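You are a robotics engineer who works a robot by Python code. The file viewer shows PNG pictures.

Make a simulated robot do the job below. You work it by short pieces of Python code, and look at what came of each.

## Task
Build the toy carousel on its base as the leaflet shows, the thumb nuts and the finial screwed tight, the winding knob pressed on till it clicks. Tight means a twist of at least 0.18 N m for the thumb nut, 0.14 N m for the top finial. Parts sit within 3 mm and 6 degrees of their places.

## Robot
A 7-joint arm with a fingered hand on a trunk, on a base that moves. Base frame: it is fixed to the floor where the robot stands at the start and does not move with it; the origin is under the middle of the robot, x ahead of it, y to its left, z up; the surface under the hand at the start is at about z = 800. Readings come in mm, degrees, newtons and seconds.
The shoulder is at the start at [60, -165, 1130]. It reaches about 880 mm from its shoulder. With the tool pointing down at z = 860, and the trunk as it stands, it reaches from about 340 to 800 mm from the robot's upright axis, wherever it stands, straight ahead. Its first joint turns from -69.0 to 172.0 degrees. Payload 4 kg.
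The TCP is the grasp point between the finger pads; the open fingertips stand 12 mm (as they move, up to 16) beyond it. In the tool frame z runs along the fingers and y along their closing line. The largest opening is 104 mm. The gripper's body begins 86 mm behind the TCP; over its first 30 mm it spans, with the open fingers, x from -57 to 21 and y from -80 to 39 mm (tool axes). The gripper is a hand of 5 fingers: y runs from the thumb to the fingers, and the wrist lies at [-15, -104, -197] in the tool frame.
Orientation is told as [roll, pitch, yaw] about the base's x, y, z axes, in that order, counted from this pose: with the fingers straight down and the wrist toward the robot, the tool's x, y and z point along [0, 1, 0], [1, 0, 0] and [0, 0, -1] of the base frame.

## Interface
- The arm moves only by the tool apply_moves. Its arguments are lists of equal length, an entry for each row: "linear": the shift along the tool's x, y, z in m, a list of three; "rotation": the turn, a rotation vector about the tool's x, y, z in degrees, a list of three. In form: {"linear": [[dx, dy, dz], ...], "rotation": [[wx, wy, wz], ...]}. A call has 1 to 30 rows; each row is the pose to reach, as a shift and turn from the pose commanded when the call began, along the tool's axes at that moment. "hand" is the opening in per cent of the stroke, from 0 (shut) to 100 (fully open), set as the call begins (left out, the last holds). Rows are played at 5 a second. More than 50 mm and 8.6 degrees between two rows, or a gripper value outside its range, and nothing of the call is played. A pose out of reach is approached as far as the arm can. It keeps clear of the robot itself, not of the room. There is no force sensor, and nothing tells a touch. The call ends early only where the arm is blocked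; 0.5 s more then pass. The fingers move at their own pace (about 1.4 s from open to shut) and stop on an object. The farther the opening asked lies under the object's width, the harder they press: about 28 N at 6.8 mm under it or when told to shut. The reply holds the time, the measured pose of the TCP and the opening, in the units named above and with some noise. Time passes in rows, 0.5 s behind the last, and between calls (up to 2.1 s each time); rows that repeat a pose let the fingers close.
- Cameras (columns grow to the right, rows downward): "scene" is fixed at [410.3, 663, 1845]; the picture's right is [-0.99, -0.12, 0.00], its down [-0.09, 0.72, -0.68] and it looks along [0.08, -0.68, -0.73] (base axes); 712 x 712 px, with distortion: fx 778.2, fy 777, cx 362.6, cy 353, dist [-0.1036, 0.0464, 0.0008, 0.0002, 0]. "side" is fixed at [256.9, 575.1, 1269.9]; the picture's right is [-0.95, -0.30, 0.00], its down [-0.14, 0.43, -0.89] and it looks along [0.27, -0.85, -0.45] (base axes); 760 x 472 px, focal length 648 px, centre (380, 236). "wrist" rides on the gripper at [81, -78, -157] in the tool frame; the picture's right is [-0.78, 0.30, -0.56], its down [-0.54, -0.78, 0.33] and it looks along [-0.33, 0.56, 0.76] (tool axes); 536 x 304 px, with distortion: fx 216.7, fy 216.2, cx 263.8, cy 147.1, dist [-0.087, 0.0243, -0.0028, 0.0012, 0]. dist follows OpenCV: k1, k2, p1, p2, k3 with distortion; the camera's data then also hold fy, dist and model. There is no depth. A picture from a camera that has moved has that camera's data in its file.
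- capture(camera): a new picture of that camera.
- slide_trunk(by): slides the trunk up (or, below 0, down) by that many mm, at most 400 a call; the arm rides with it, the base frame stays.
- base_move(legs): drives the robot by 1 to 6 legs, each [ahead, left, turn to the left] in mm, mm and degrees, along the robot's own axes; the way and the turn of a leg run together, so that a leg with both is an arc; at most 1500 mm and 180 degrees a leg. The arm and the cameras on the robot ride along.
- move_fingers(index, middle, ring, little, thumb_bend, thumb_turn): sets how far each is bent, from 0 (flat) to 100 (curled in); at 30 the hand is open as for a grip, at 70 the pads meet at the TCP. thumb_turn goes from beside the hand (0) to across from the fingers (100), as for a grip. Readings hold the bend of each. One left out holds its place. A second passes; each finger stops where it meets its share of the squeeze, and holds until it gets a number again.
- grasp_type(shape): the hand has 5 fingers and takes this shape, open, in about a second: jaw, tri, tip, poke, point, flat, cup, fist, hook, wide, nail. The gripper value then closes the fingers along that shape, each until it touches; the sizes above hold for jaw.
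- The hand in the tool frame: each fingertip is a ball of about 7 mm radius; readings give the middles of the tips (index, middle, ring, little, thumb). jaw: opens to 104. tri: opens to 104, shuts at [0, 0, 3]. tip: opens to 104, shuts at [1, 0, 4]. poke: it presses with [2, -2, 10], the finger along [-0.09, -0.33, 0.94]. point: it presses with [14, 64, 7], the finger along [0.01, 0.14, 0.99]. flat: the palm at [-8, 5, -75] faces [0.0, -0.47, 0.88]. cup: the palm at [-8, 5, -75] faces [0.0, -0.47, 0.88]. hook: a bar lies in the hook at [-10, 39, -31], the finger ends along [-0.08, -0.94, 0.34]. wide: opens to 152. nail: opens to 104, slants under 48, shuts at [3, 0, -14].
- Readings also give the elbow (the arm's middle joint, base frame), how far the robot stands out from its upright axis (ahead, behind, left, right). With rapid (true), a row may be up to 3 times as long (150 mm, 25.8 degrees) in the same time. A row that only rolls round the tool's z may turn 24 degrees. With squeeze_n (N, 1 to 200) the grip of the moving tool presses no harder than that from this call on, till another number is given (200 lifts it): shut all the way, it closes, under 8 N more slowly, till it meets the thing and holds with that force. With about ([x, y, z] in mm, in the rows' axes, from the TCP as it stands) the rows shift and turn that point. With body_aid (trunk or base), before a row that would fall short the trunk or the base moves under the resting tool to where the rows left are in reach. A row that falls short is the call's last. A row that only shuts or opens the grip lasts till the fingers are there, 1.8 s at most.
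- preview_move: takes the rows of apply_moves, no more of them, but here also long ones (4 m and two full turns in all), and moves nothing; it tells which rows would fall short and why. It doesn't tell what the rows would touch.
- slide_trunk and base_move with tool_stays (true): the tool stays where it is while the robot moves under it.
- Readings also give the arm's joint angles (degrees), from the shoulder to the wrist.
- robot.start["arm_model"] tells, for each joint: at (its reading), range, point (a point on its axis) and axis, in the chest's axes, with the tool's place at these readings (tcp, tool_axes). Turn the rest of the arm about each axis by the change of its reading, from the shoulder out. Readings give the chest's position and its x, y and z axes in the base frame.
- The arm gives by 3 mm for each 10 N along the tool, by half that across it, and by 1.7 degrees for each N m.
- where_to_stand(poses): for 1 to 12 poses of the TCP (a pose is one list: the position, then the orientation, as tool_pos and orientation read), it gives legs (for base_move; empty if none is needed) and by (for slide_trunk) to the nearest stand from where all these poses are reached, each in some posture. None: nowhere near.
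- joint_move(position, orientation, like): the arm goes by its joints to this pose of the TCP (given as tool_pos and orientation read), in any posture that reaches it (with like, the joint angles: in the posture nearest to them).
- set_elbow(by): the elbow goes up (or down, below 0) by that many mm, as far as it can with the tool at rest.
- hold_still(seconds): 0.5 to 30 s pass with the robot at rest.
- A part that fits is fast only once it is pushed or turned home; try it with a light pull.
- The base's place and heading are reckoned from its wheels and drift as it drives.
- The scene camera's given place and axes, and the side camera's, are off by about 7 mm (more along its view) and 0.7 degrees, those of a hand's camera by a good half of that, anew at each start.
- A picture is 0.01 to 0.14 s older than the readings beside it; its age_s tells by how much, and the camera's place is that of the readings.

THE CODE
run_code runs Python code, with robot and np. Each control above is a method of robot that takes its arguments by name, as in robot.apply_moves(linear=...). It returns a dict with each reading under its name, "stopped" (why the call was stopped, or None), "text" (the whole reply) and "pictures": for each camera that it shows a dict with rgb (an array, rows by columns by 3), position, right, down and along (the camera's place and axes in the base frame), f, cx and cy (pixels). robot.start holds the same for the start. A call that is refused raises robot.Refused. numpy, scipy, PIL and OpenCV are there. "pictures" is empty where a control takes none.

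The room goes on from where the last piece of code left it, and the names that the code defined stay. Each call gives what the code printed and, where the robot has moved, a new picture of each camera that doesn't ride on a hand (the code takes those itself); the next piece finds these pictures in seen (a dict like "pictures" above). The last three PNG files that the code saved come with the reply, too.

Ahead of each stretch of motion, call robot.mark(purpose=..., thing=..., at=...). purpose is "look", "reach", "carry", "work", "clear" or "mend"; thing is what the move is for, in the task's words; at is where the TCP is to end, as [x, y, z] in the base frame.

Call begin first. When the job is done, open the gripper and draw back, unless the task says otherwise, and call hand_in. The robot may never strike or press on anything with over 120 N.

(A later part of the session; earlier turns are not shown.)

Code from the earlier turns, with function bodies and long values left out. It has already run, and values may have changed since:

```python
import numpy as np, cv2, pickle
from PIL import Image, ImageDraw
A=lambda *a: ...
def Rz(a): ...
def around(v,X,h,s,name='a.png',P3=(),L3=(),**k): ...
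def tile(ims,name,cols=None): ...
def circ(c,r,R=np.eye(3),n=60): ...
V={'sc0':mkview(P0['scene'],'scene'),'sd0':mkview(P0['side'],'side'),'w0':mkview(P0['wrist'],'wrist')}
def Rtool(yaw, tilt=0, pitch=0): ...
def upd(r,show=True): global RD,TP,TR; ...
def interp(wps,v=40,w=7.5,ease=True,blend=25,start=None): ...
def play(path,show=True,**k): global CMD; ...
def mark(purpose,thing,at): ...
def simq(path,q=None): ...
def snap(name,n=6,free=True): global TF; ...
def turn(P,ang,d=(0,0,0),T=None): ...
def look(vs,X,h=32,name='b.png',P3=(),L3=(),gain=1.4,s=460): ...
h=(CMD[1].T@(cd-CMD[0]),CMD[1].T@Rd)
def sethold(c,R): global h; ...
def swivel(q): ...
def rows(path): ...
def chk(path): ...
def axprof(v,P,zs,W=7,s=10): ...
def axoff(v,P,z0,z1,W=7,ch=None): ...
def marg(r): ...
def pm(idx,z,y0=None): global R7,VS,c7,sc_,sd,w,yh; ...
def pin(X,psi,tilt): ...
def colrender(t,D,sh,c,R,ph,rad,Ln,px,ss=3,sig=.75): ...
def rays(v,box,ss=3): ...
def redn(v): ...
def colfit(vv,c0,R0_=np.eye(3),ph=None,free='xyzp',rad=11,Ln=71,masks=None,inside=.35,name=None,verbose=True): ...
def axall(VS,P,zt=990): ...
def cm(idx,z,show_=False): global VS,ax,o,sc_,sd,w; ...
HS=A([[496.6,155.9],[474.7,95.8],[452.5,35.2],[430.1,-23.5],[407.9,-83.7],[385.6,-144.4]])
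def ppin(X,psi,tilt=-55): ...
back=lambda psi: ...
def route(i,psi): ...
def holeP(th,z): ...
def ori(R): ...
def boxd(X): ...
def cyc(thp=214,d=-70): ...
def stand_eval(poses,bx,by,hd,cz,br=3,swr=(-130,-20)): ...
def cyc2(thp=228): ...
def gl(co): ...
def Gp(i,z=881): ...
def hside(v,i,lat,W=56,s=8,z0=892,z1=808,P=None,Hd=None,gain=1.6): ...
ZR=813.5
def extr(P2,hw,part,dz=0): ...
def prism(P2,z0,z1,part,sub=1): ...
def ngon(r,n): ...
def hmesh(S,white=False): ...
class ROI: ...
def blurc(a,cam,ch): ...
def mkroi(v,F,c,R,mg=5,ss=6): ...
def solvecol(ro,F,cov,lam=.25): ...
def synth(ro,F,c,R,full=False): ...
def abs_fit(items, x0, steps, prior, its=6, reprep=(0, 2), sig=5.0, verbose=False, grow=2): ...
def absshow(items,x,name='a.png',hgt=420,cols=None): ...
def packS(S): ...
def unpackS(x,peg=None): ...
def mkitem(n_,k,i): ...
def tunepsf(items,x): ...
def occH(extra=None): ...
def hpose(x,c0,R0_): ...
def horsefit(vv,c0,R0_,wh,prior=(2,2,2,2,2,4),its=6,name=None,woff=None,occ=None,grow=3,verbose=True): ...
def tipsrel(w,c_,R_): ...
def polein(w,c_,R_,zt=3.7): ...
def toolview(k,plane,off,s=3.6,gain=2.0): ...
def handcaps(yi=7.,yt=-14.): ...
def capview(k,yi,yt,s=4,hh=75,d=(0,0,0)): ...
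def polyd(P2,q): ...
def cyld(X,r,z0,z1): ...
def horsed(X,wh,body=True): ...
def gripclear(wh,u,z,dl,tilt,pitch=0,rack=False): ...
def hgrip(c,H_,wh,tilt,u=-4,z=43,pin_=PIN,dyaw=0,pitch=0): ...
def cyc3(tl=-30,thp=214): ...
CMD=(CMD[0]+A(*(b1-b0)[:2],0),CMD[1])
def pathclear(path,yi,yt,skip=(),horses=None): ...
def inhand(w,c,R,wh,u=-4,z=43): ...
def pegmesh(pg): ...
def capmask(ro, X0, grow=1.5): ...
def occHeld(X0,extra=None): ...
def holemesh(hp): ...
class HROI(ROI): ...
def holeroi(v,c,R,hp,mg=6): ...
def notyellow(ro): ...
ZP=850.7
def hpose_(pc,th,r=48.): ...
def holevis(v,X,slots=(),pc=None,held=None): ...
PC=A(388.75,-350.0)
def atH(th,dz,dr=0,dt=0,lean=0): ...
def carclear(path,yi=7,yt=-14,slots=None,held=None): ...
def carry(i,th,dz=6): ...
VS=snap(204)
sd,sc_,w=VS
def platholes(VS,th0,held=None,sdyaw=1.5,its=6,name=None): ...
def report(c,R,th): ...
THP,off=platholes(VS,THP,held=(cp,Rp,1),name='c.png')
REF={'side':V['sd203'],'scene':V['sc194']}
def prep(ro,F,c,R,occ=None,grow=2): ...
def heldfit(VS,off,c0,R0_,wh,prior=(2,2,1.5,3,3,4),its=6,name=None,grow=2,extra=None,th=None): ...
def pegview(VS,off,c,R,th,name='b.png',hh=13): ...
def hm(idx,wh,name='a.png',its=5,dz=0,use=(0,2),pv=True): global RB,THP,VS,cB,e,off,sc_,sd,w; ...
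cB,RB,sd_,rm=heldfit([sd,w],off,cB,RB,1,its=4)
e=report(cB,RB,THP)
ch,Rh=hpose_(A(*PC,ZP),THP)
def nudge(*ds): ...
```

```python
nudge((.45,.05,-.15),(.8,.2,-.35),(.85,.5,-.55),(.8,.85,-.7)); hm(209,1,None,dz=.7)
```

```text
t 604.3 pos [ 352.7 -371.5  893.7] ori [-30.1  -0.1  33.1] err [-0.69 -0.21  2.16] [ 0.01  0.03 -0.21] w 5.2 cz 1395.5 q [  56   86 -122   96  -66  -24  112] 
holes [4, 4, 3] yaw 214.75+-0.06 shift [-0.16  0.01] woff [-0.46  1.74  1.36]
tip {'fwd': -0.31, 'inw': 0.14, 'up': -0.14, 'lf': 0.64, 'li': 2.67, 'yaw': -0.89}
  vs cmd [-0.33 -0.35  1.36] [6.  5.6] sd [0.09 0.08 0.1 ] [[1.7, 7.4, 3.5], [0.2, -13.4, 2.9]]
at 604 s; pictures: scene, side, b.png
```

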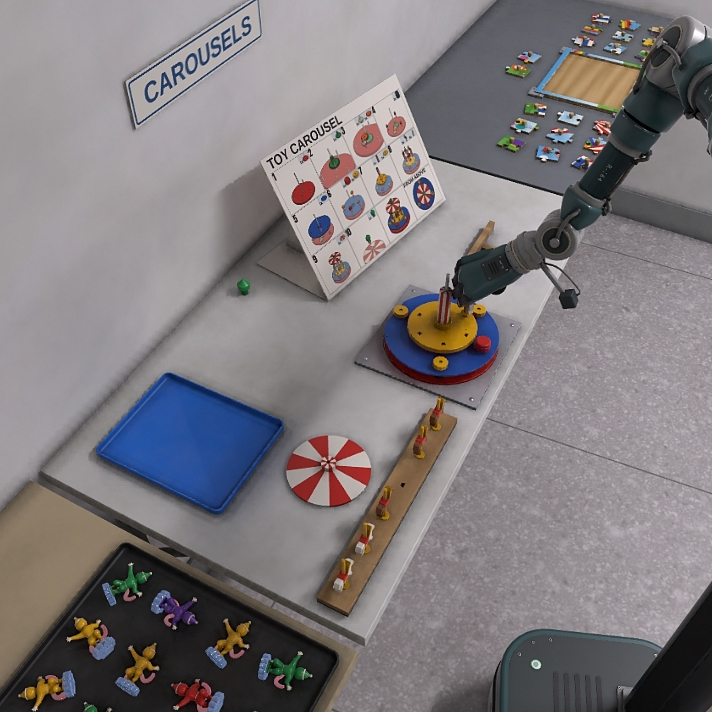

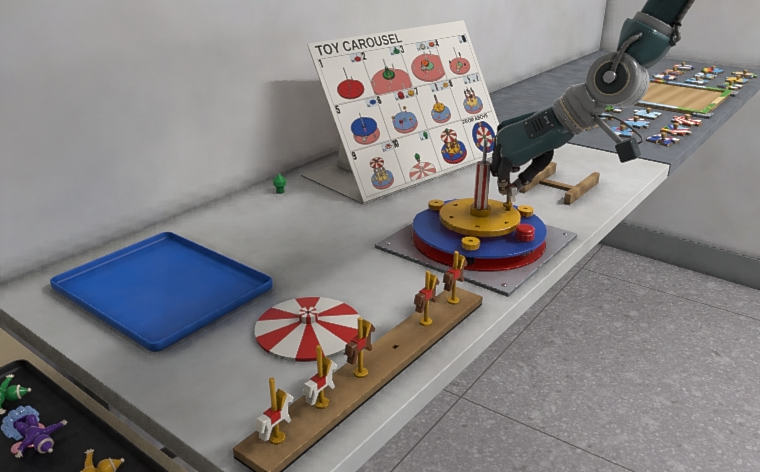

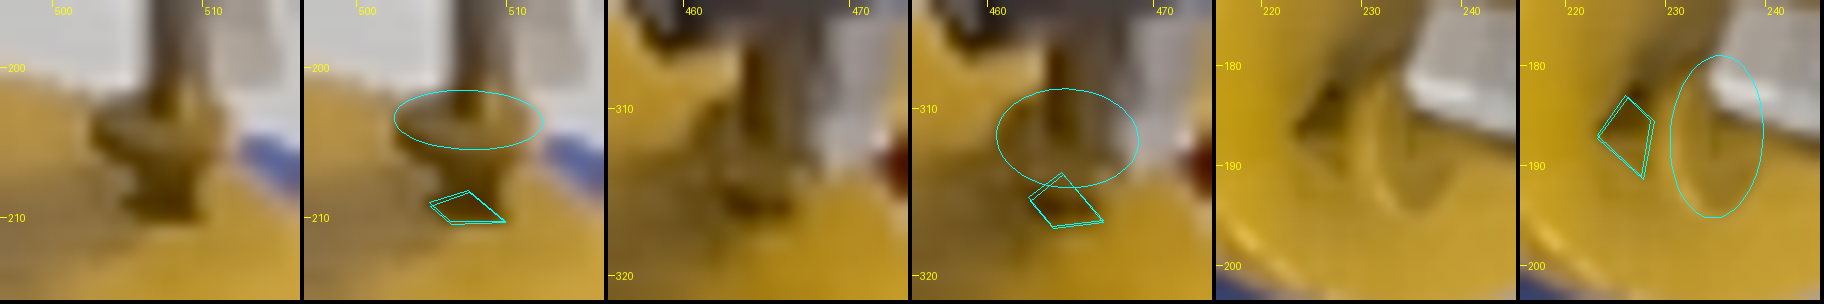

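```python
tipc=CMD[0]+CMD[1]@h[0]-A(0,0,8.6)
def about(P,Rc_,d): return (P+Rc_@(CMD[0]-P)+Rh@A(*d),Rc_@CMD[1])
play([about(tipc,Rz(.5),(.15,.25,0)),about(tipc,Rz(1),(.3,.5,-.1)),about(tipc,Rz(1.2),(.35,.65,-.3))]); hm(210,1,None,dz=.8)
```

```text
t 605.5 pos [ 353.5 -371.   892.6] ori [-29.9   0.1  34.6] err [-0.51  0.13  1.36] [0.07 0.3  0.09] w 4.3 cz 1395.5 q [  56   86 -122   95  -69  -23  114] 
holes [4, 4, 3] yaw 214.80+-0.06 shift [-0.15 -0.03] woff [-0.75  1.17  0.86]
tip {'fwd': 0.15, 'inw': 1.26, 'up': -0.53, 'lf': 0.71, 'li': 2.71, 'yaw': 1.06}
  vs cmd [ 0.16 -0.21  1.27] [6.4 5.5] sd [0.09 0.08 0.1 ] [[1.7, 7.4, 3.5], [0.2, -13.4, 2.9]]
at 605 s; pictures: scene, side, b.png
```

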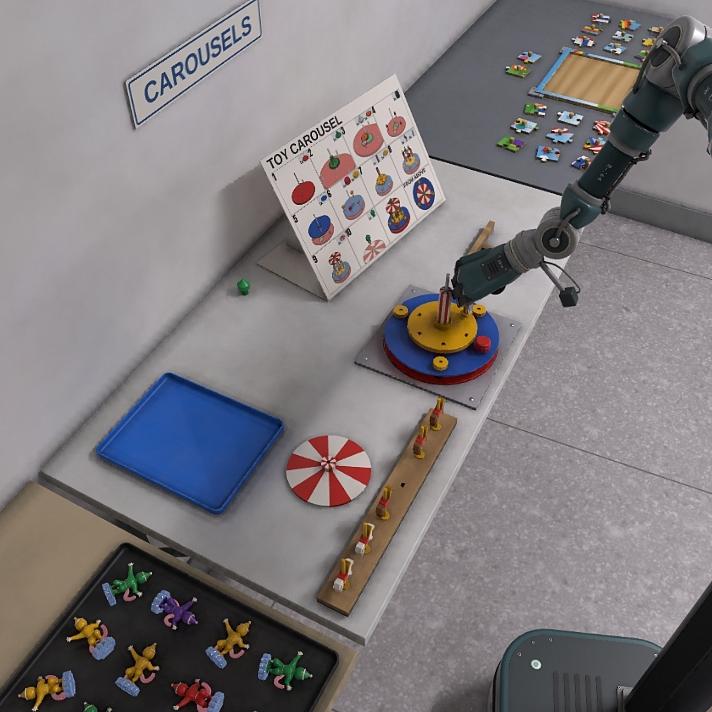

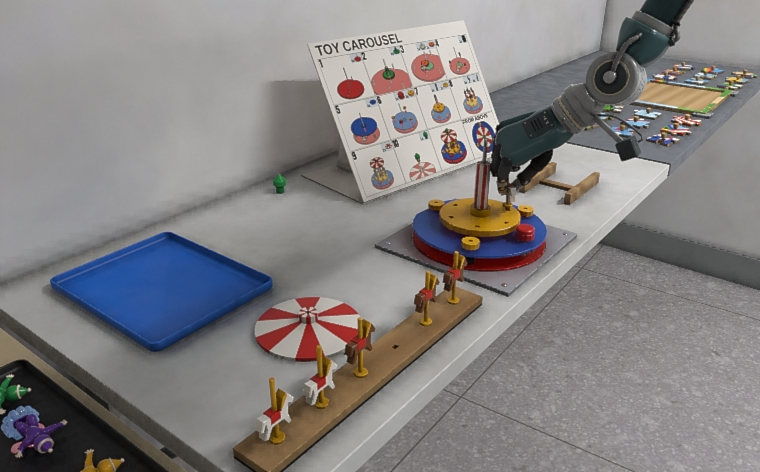

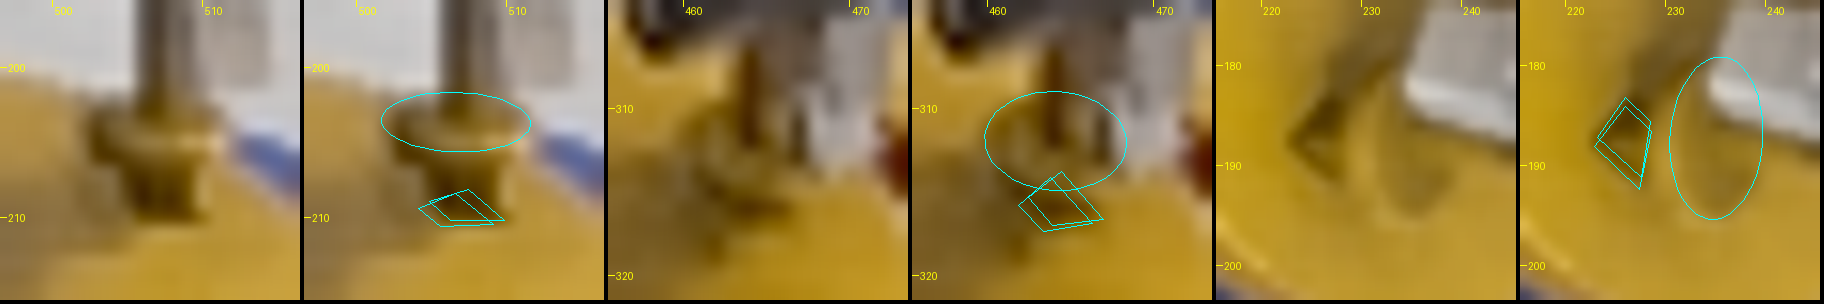

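```python
nudge((0,-.2,-.6),(-.05,-.6,-1.0),(-.1,-1.0,-1.2),(-.1,-1.35,-1.3),(-.1,-1.6,-1.4)); hm(211,1,None,dz=.8)
```

```text
t 607.0 pos [ 351.  -372.4  891.4] ori [-29.8   0.1  34.5] err [-1.64 -0.44  1.56] [ 0.15  0.36 -0.01] w 5.7 cz 1395.5 q [  56   86 -122   95  -70  -23  115] 
holes [4, 4, 3] yaw 214.77+-0.07 shift [-0.11 -0.09] woff [-0.89  1.08  1.22]
tip {'fwd': 0.82, 'inw': 0.12, 'up': -2.62, 'lf': 0.43, 'li': 1.88, 'yaw': -0.51}
  vs cmd [ 0.83 -0.6   0.58] [6.5 5.1] sd [0.09 0.08 0.1 ] [[0.9, 6.1, 3.2], [-0.5, -14.2, 3.0]]
at 607 s; pictures: scene, side, b.png
```

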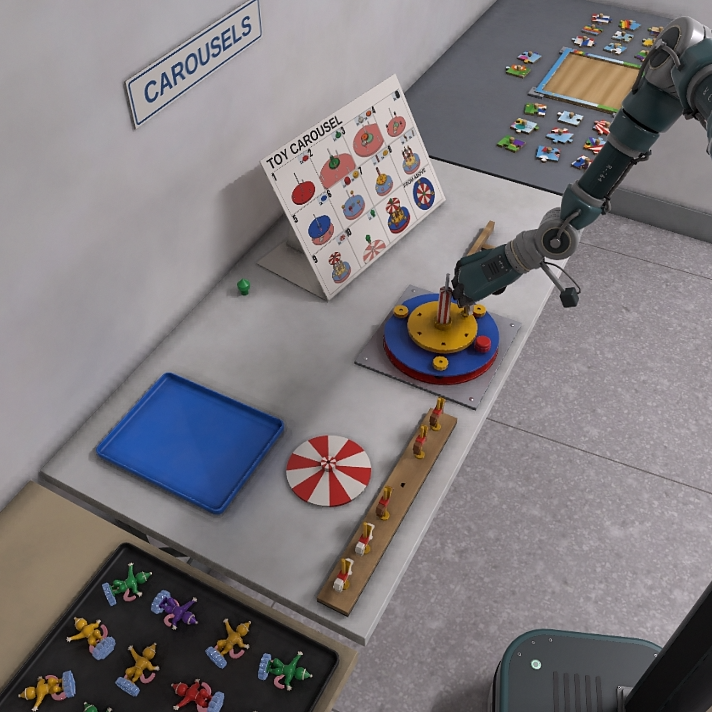

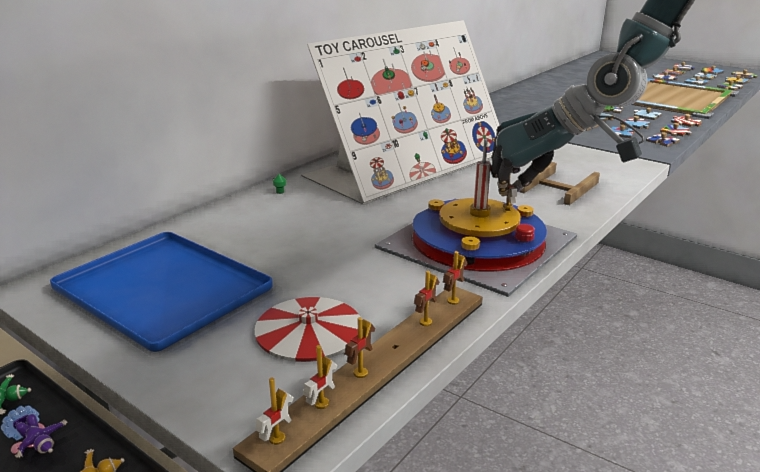

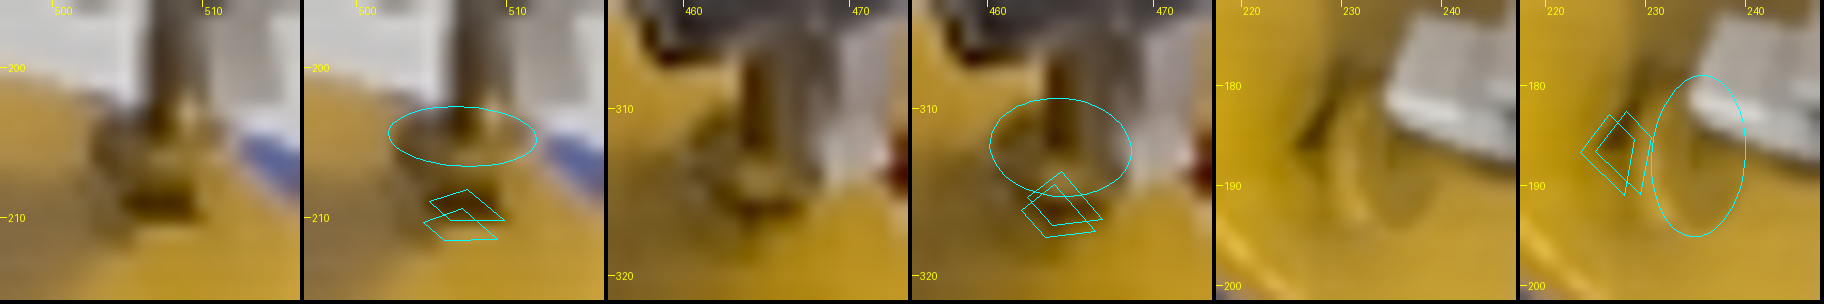

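```python
sethold(cB,RB)
play([atH(THP,-3.8,0,.5,1.0),atH(THP,-5.8,0,.4,.3),atH(THP,-7.8,0,.4,0),atH(THP,-9.3,0,.4,0)]); hm(212,1,'a.png',dz=.7)
```

```text
t 608.0 pos [ 350.3 -373.4  884.3] ori [-30.8  -1.5  34.9] err [-0.65 -1.2   1.  ] [-0.49  0.26 -0.13] w 5.4 cz 1395.5 q [  54   85 -122   94  -74  -27  120] 
holes [4, 4, 3] yaw 214.54+-0.06 shift [-0.47 -0.5 ] woff [-3.85  1.87  2.87]
tip {'fwd': -0.35, 'inw': 0.86, 'up': -8.71, 'lf': 0.45, 'li': -0.6, 'yaw': 2.49}
  vs cmd [0.14 1.15 0.59] [6.4 4.7] sd [0.14 0.1  0.11] [[1.4, 7.0, 3.6], [-0.5, -14.2, 3.0]]
at 608 s; pictures: scene, side, a.png, b.png
```

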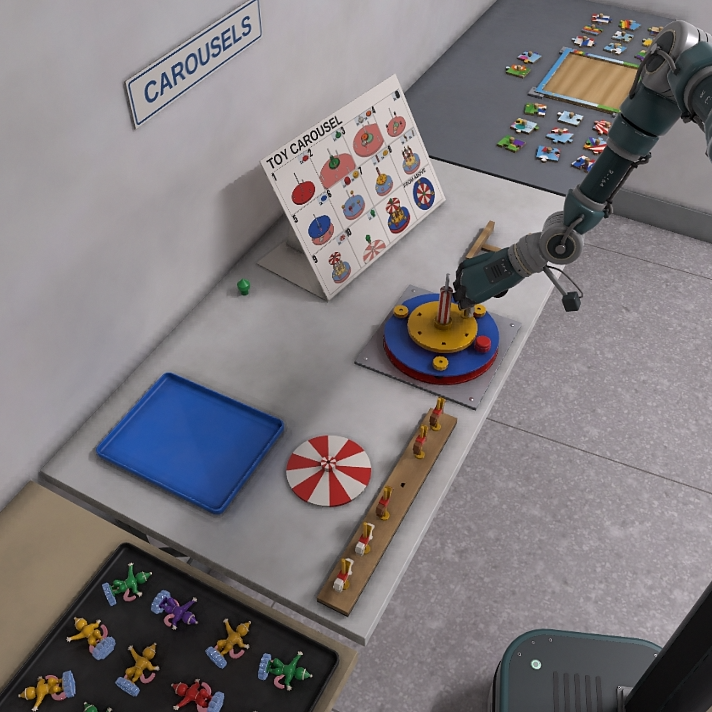

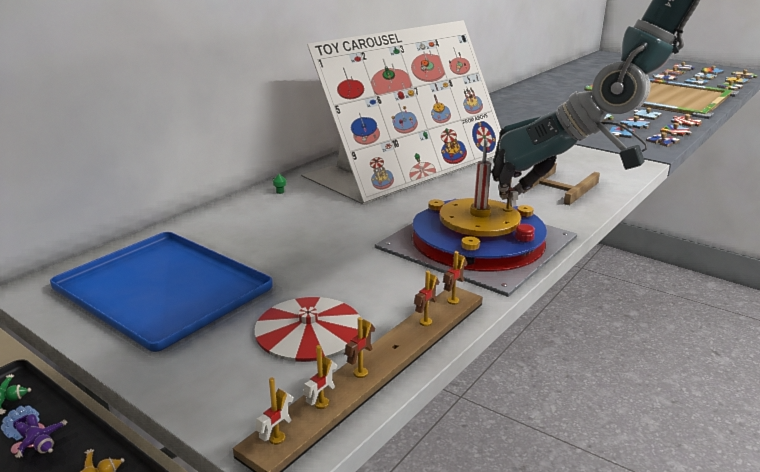

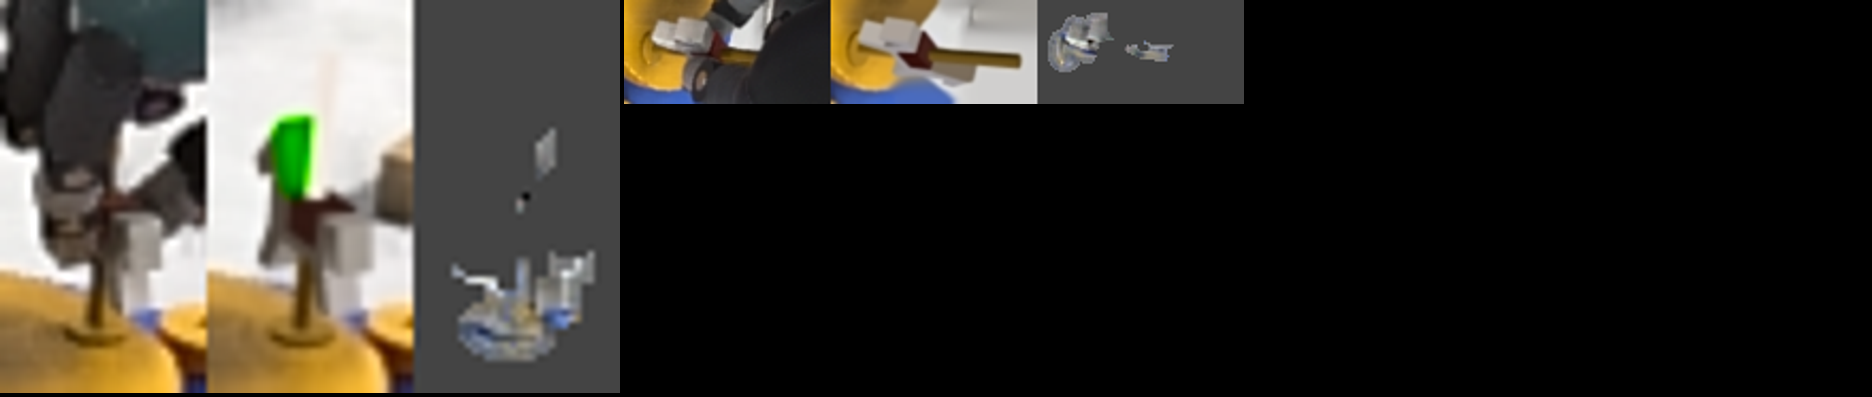

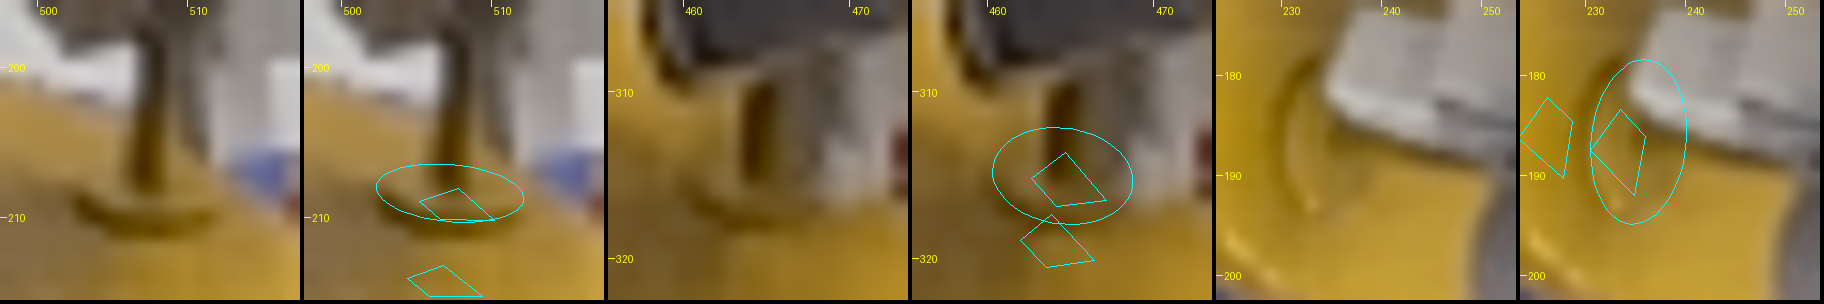

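```python
PD=PC+A(.5,.7); T0_=(CMD[0]+A(0,0,.4),CMD[1])
full=[turn(PD,a,T=T0_) for a in (2,6,11,15,20,27,34,41,48,54,58,60)]; chk(full); print(carclear(full),marg(simq(full)))
mark('work','platform',full[-1][0])
sethold(cB,RB); play(full[:4])
THP+=15; SLOTS=[(THP,1)]; VS=snap(213); sd,sc_,w=VS
th_,off=platholes(VS,THP,sdyaw=3,its=7); print(w['tips'][[0,4]].tolist())
look(VS,holeP(THP,875),h=55,s=560)
```

```text
[7, 7, 7, 7, 7, 7, 7, 7, 7, 7, 7, 7] (array([99, 63,  0, 42, 13, 46,  0]), np.float64(0.03), array([  64,   63, -147,   44, -151,  -69,  171]))
t 609.9 pos [ 355.9 -382.   884.7] ori [-30.7  -1.7  49.7] err [-2.28 -0.67  1.  ] [-0.33  0.07 -0.32] w 5.4 cz 1395.5 q [  56   84 -124   84 -115  -27  152] 
holes [4, 4, 3] yaw 227.30+-0.07 shift [-0.56 -0.36] woff [-2.59  0.54  1.65]
[[1.4, 7.0, 3.6], [-0.5, -14.2, 3.0]]
at 610 s; pictures: scene, side, b.png
```

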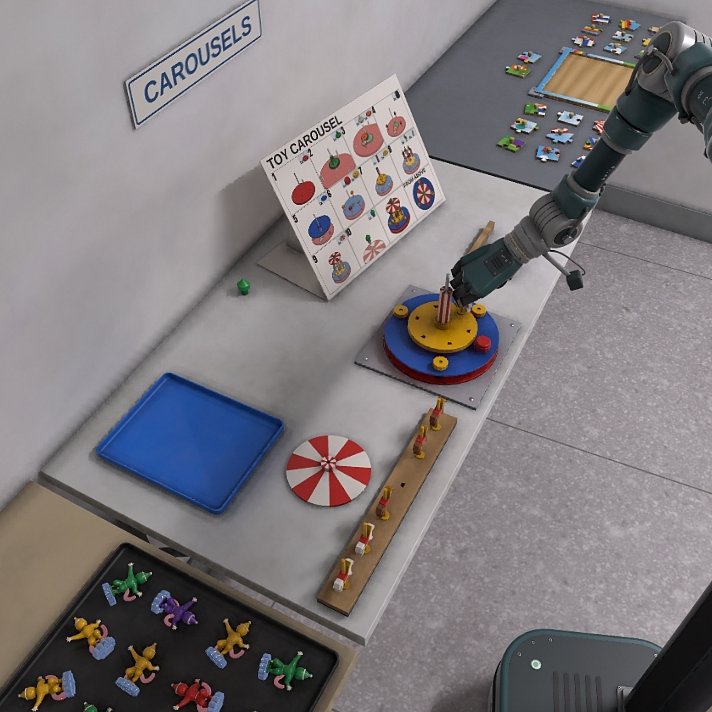

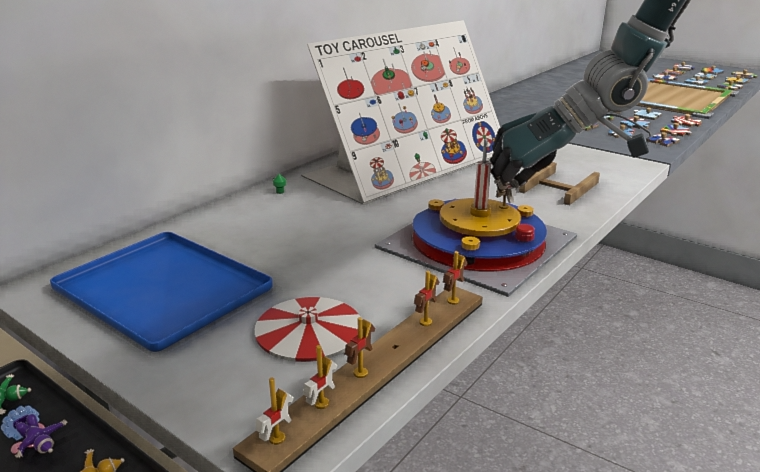

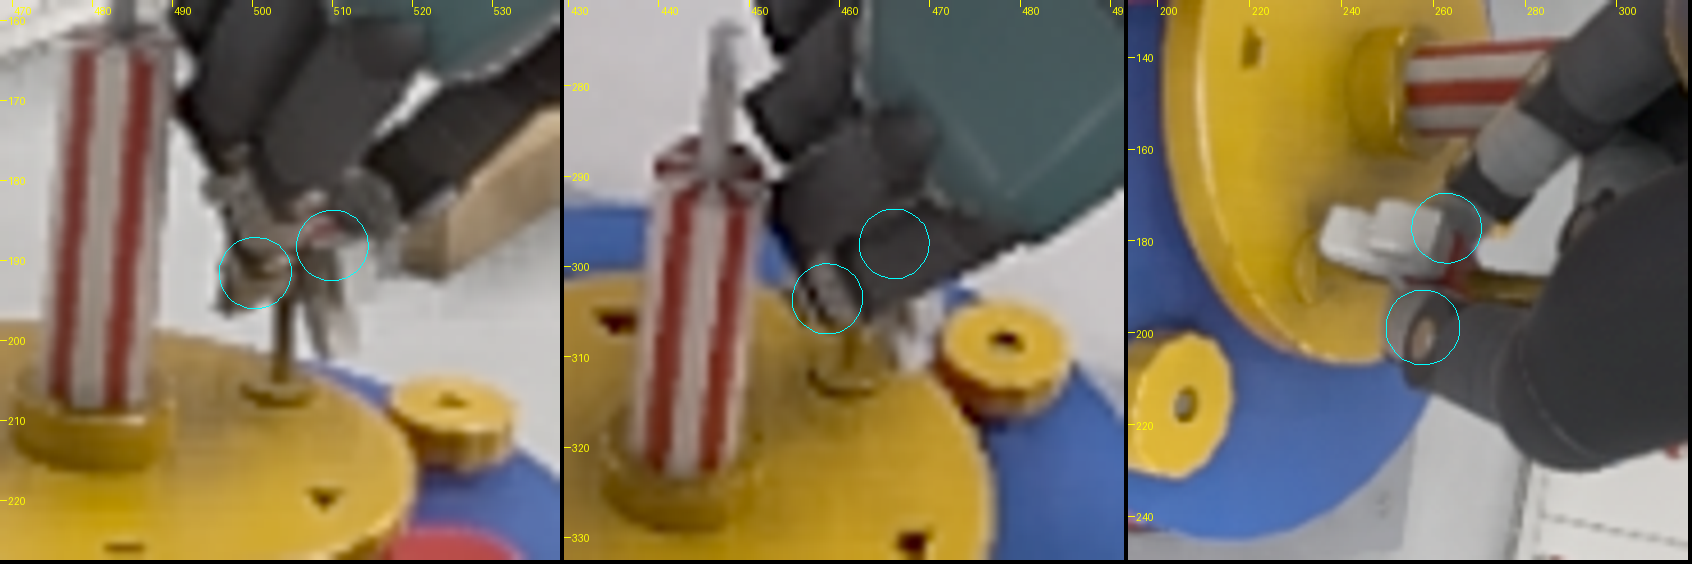

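```python
THP=th_; SLOTS=[]; REF0=dict(REF); REF={}
cp=CMD[0]+CMD[1]@h[0]; Rp=CMD[1]@h[1]
c_,R_,sd_,rm=heldfit([sd,w],off,cp,Rp,1,prior=(2,2,1.5,3,3,3),its=7,name='a.png'); e=report(c_,R_,THP); print(np.round(c_-cp,2))
print(robot.preview_move(**rows(full[4:]))['text'][:100],RD['elbow'],swivel(A(RD['joint angles'])))
tile([around(V[k],A(314.3,-317,850),16,14,ret=True,gain=1.3) for k in ('sc212','sc213','sd212','sd213')],'b.png')
```

```text
tip {'fwd': -0.06, 'inw': 0.28, 'up': -8.03, 'lf': 2.19, 'li': -0.05, 'yaw': 1.99}
[-1.5   0.6   0.28]
every row is in reach
fingertips at the last pose, as now bent (base frame): [[388.0, -387.0, 881.0] [95.5, -381.7, 1357.9] -150
at 610 s; pictures: scene, side, a.png, b.png
```

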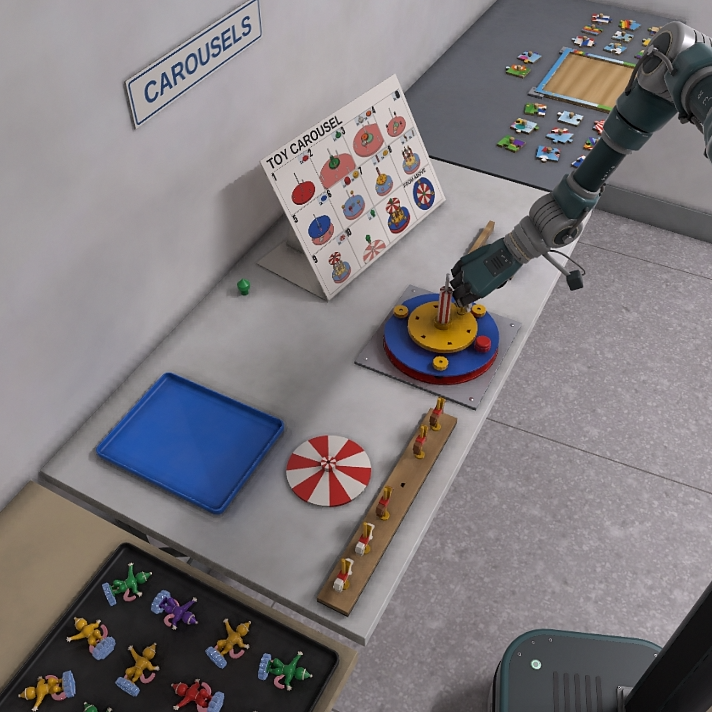

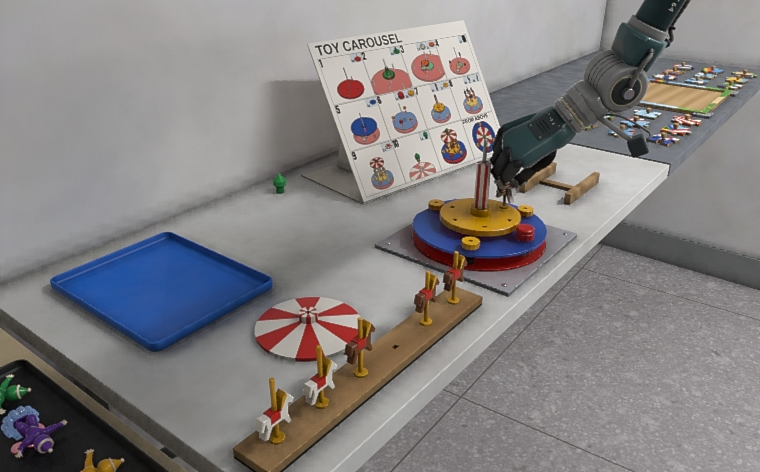

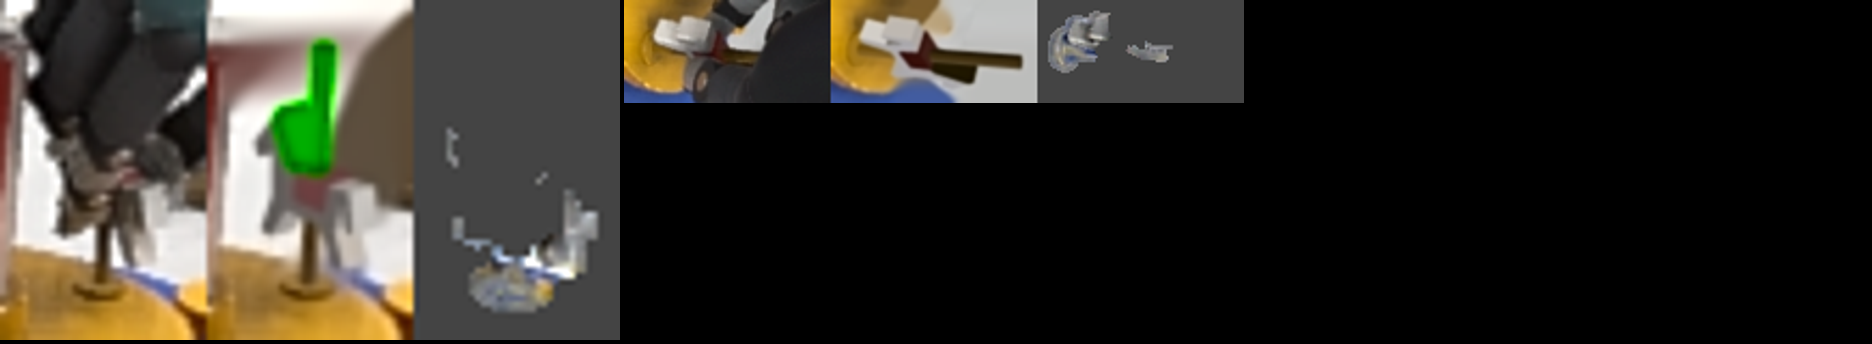

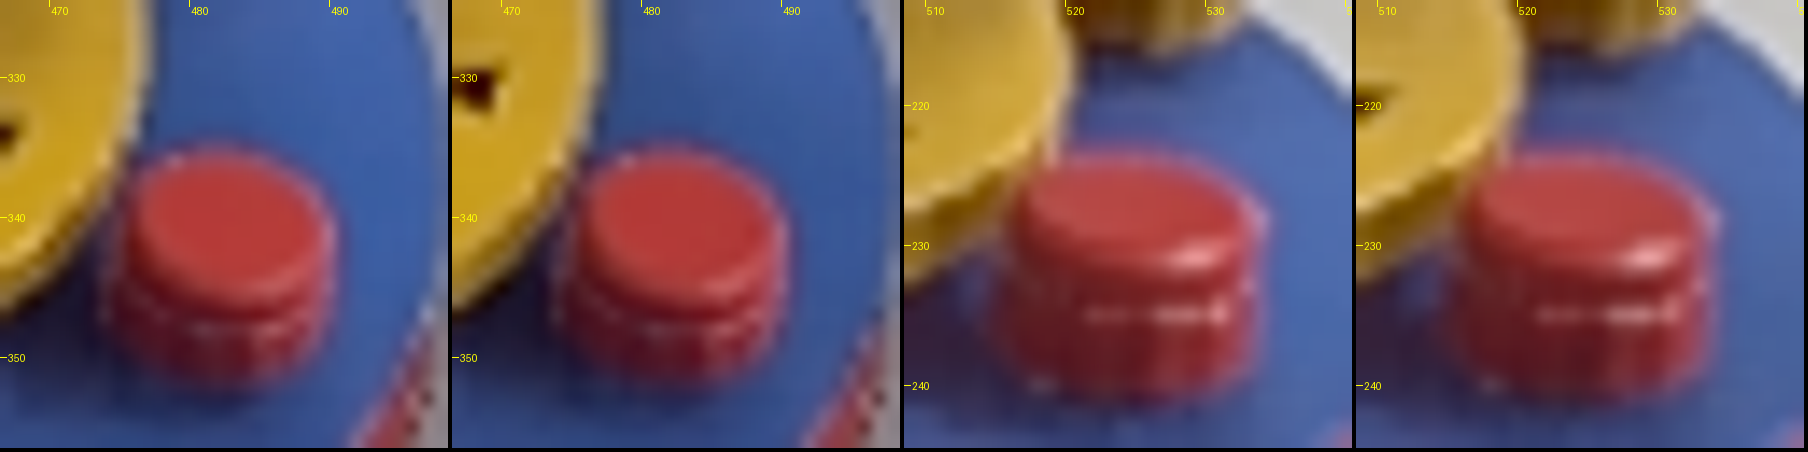

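```python
play([turn(PD,a,T=T0_) for a in (18,23,27)])
SLOTS=[(THP+12,1)]; VS=snap(214); sd,sc_,w=VS
THP,off=platholes(VS,THP+11,sdyaw=4,its=7); SLOTS=[]
cp=CMD[0]+CMD[1]@h[0]; Rp=CMD[1]@h[1]
c_,R_,sd_,rm=heldfit([sd,w],off,cp,Rp,1,prior=(3,3,1.5,4,4,3),its=7); e=report(c_,R_,THP); print(np.round(c_-cp,2))
look(VS,holeP(THP,875),h=55,s=560,name='a.png')
tile([around(V[k],A(314.3,-317,850),16,14,ret=True,gain=1.3) for k in ('sc213','sc214','sd213','sd214')],'b.png')
```

```text
t 610.9 pos [ 362.2 -387.3  884.5] ori [-30.5  -2.1  61.9] err [-3.32 -0.21  0.8 ] [ 0.11 -0.01 -0.12] w 5.4 cz 1395.5 q [  60   82 -128   76 -138  -35  168] 
holes [4, 5, 3] yaw 238.13+-0.08 shift [-0.24 -0.29] woff [-1.92 -0.3   1.8 ]
tip {'fwd': 0.44, 'inw': 0.42, 'up': -8.36, 'lf': 1.45, 'li': 0.42, 'yaw': 3.44}
[-2.15  0.83 -0.05]
at 611 s; pictures: scene, side, a.png, b.png
```

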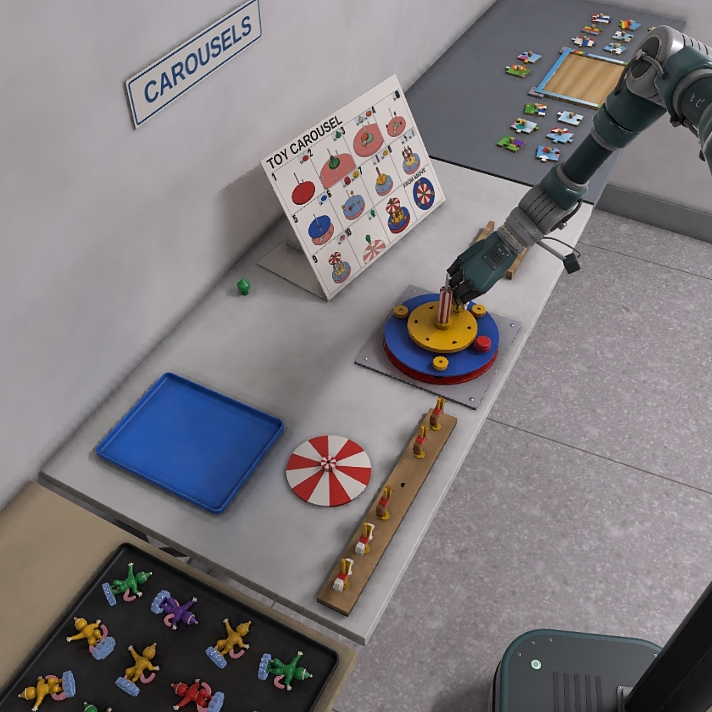

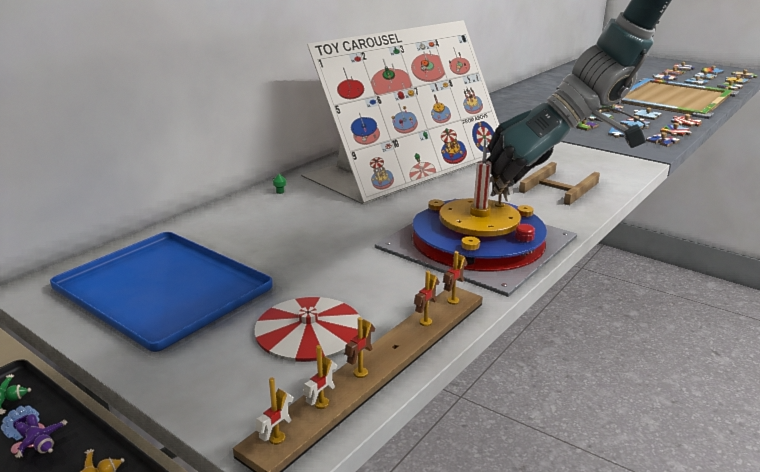

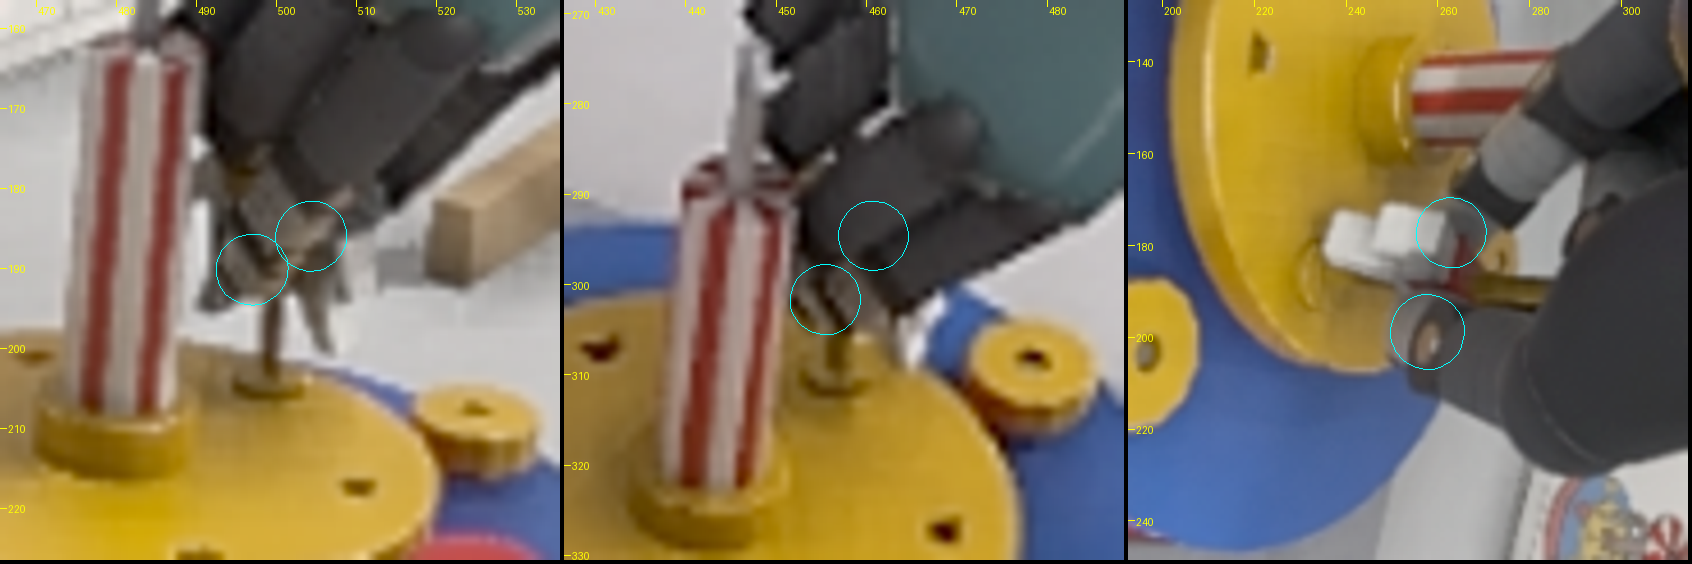

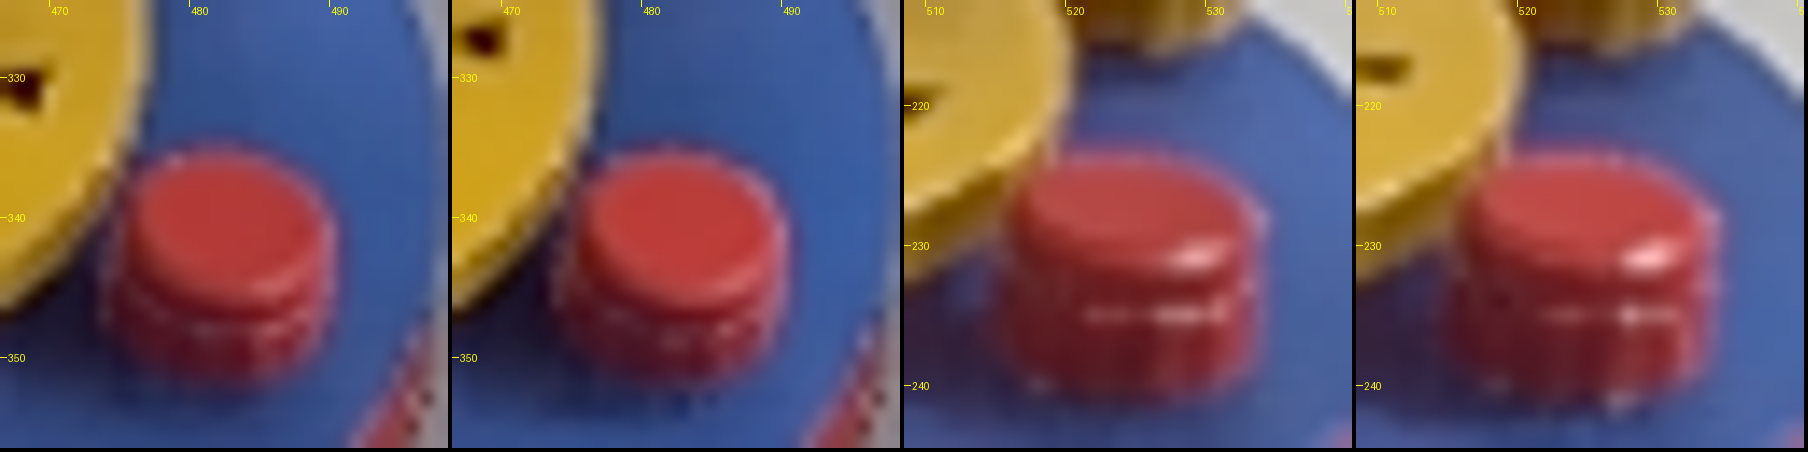

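```python
PD=PC+A(1.2,.3); T0_=CMD
pth=[turn(PD,a,T=T0_) for a in (3,9,15,21,25,26.5)]; chk(pth); play(pth); print(RD['elbow'])
SLOTS=[(THP+26,1)]; VS=snap(215); sd,sc_,w=VS
THP,off=platholes(VS,THP+26,sdyaw=4,its=7); SLOTS=[]
cp=CMD[0]+CMD[1]@h[0]; Rp=CMD[1]@h[1]
c_,R_,sd_,rm=heldfit([w],off,cp,Rp,1,prior=(2,2,.5,3,3,3),its=7); e=report(c_,R_,THP); print(np.round(c_-cp,2))
SLOTS=[(THP,1)]
def leave(i,wh,tilt):
    ch,Rh=hpose_(A(*PC,ZP),SLOTS[-1][0]); o1=(CMD[0]+Rh@A(0,-2.5,0),CMD[1]); o2=(o1[0]-30*CMD[1][:,2]+Rh@A(0,-1,0),CMD[1]); o3=(o2[0]+Rh@A(-22,-12,42),Rz(-8)@CMD[1])
    G=hgrip(A(*HS[i],ZR),-110.3,wh,tilt); Hv=(G[0]-26*G[1][:,2],G[1]); up_=hgrip(A(*HS[i],ZR+(62 if wh==0 else 74))+14*A(.35,.94,0),-108,wh,tilt)
    mid=(A(322,-255,965),Rtool(22,tilt)); return o1,interp([o2,o3,mid,up_,Hv],v=34,w=8,blend=14,start=o1),G
o1,pth,G=leave(5,0,-30); print(len(pth),carclear([o1]+pth,16,-17.5),robot.preview_move(**rows([o1]+pth))['text'][:200])
```

```text
t 612.5 pos [ 383.7 -394.1  884.4] ori [-30.3  -1.6  88.6] err [-1.07 -0.03  0.7 ] [-0.39  0.26  0.09] w 0.2 cz 1395.9 q [  66   68 -142   53 -154  -60  173] 
[174.4, -356.9, 1324.8]
holes [4, 5, 3] yaw 260.23+-0.07 shift [-0.26 -0.44] woff [-1.11  0.01  1.72]
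tip {'fwd': 5.59, 'inw': 7.19, 'up': -7.91, 'lf': 0.96, 'li': -8.09, 'yaw': 8.9}
[-0.24  5.28  0.32]
17 [-3, 5, 14, 33, 31, 30, 36, 47, 62, 78, 94, 104, 82, 58, 39, 30, 14, 12] would fall short: row 3, 4, 5, 6, 7, 8, 9 (row 3: joint 3, 7 at its end (1 is at the shoulder); short by 23.0 mm and 2.0 degrees; another posture of the arm reaches the last pose; with body_aid the ro
at 612 s; pictures: scene, side
```

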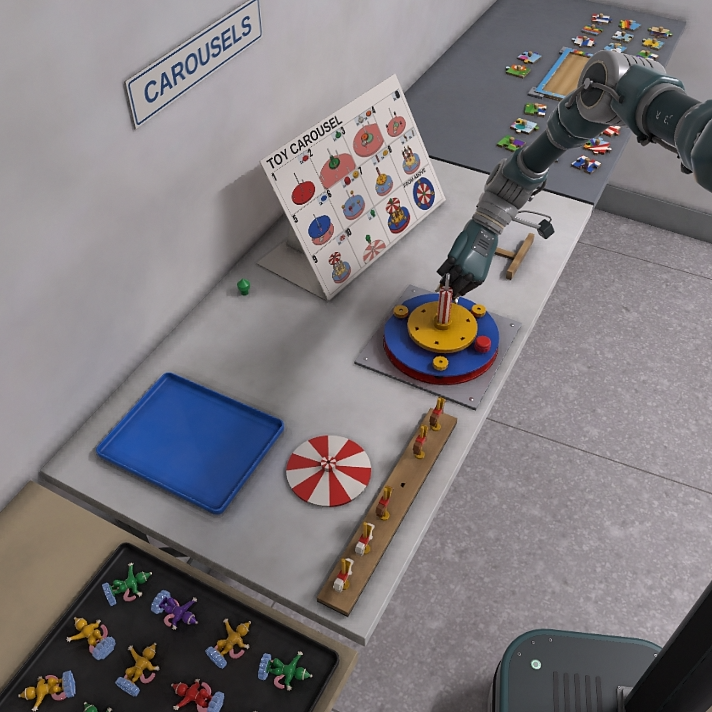

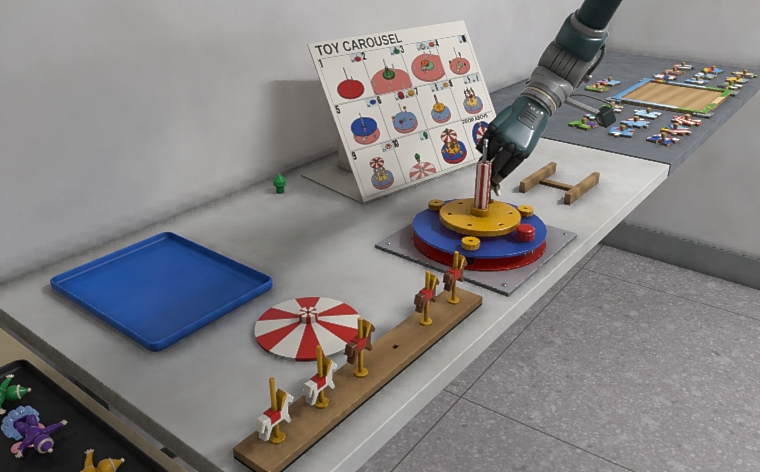

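```python
ch,Rh=hpose_(A(*PC,ZP),THP)
ims=[]
for k in ('w214','w215'):
    ims.append(Image.fromarray(np.clip(V[k]['rgb'][140:225,200:310]*1.3,0,255).astype(np.uint8)).resize((880,680),Image.BICUBIC))
tile(ims,'a.png'); print(w['tips'][[0,4]].tolist(),RD['bend'])
look(VS,ch+A(0,0,25),h=45,s=600,L3=[circ(ch+A(0,0,2),7.7)])
```

```text
[[1.6, 4.7, 3.2], [1.2, -11.1, 2.9]] [69.0, 98.0, 100.0, 100.0, 67.0, 100.0]
at 612 s; pictures: a.png, b.png
```

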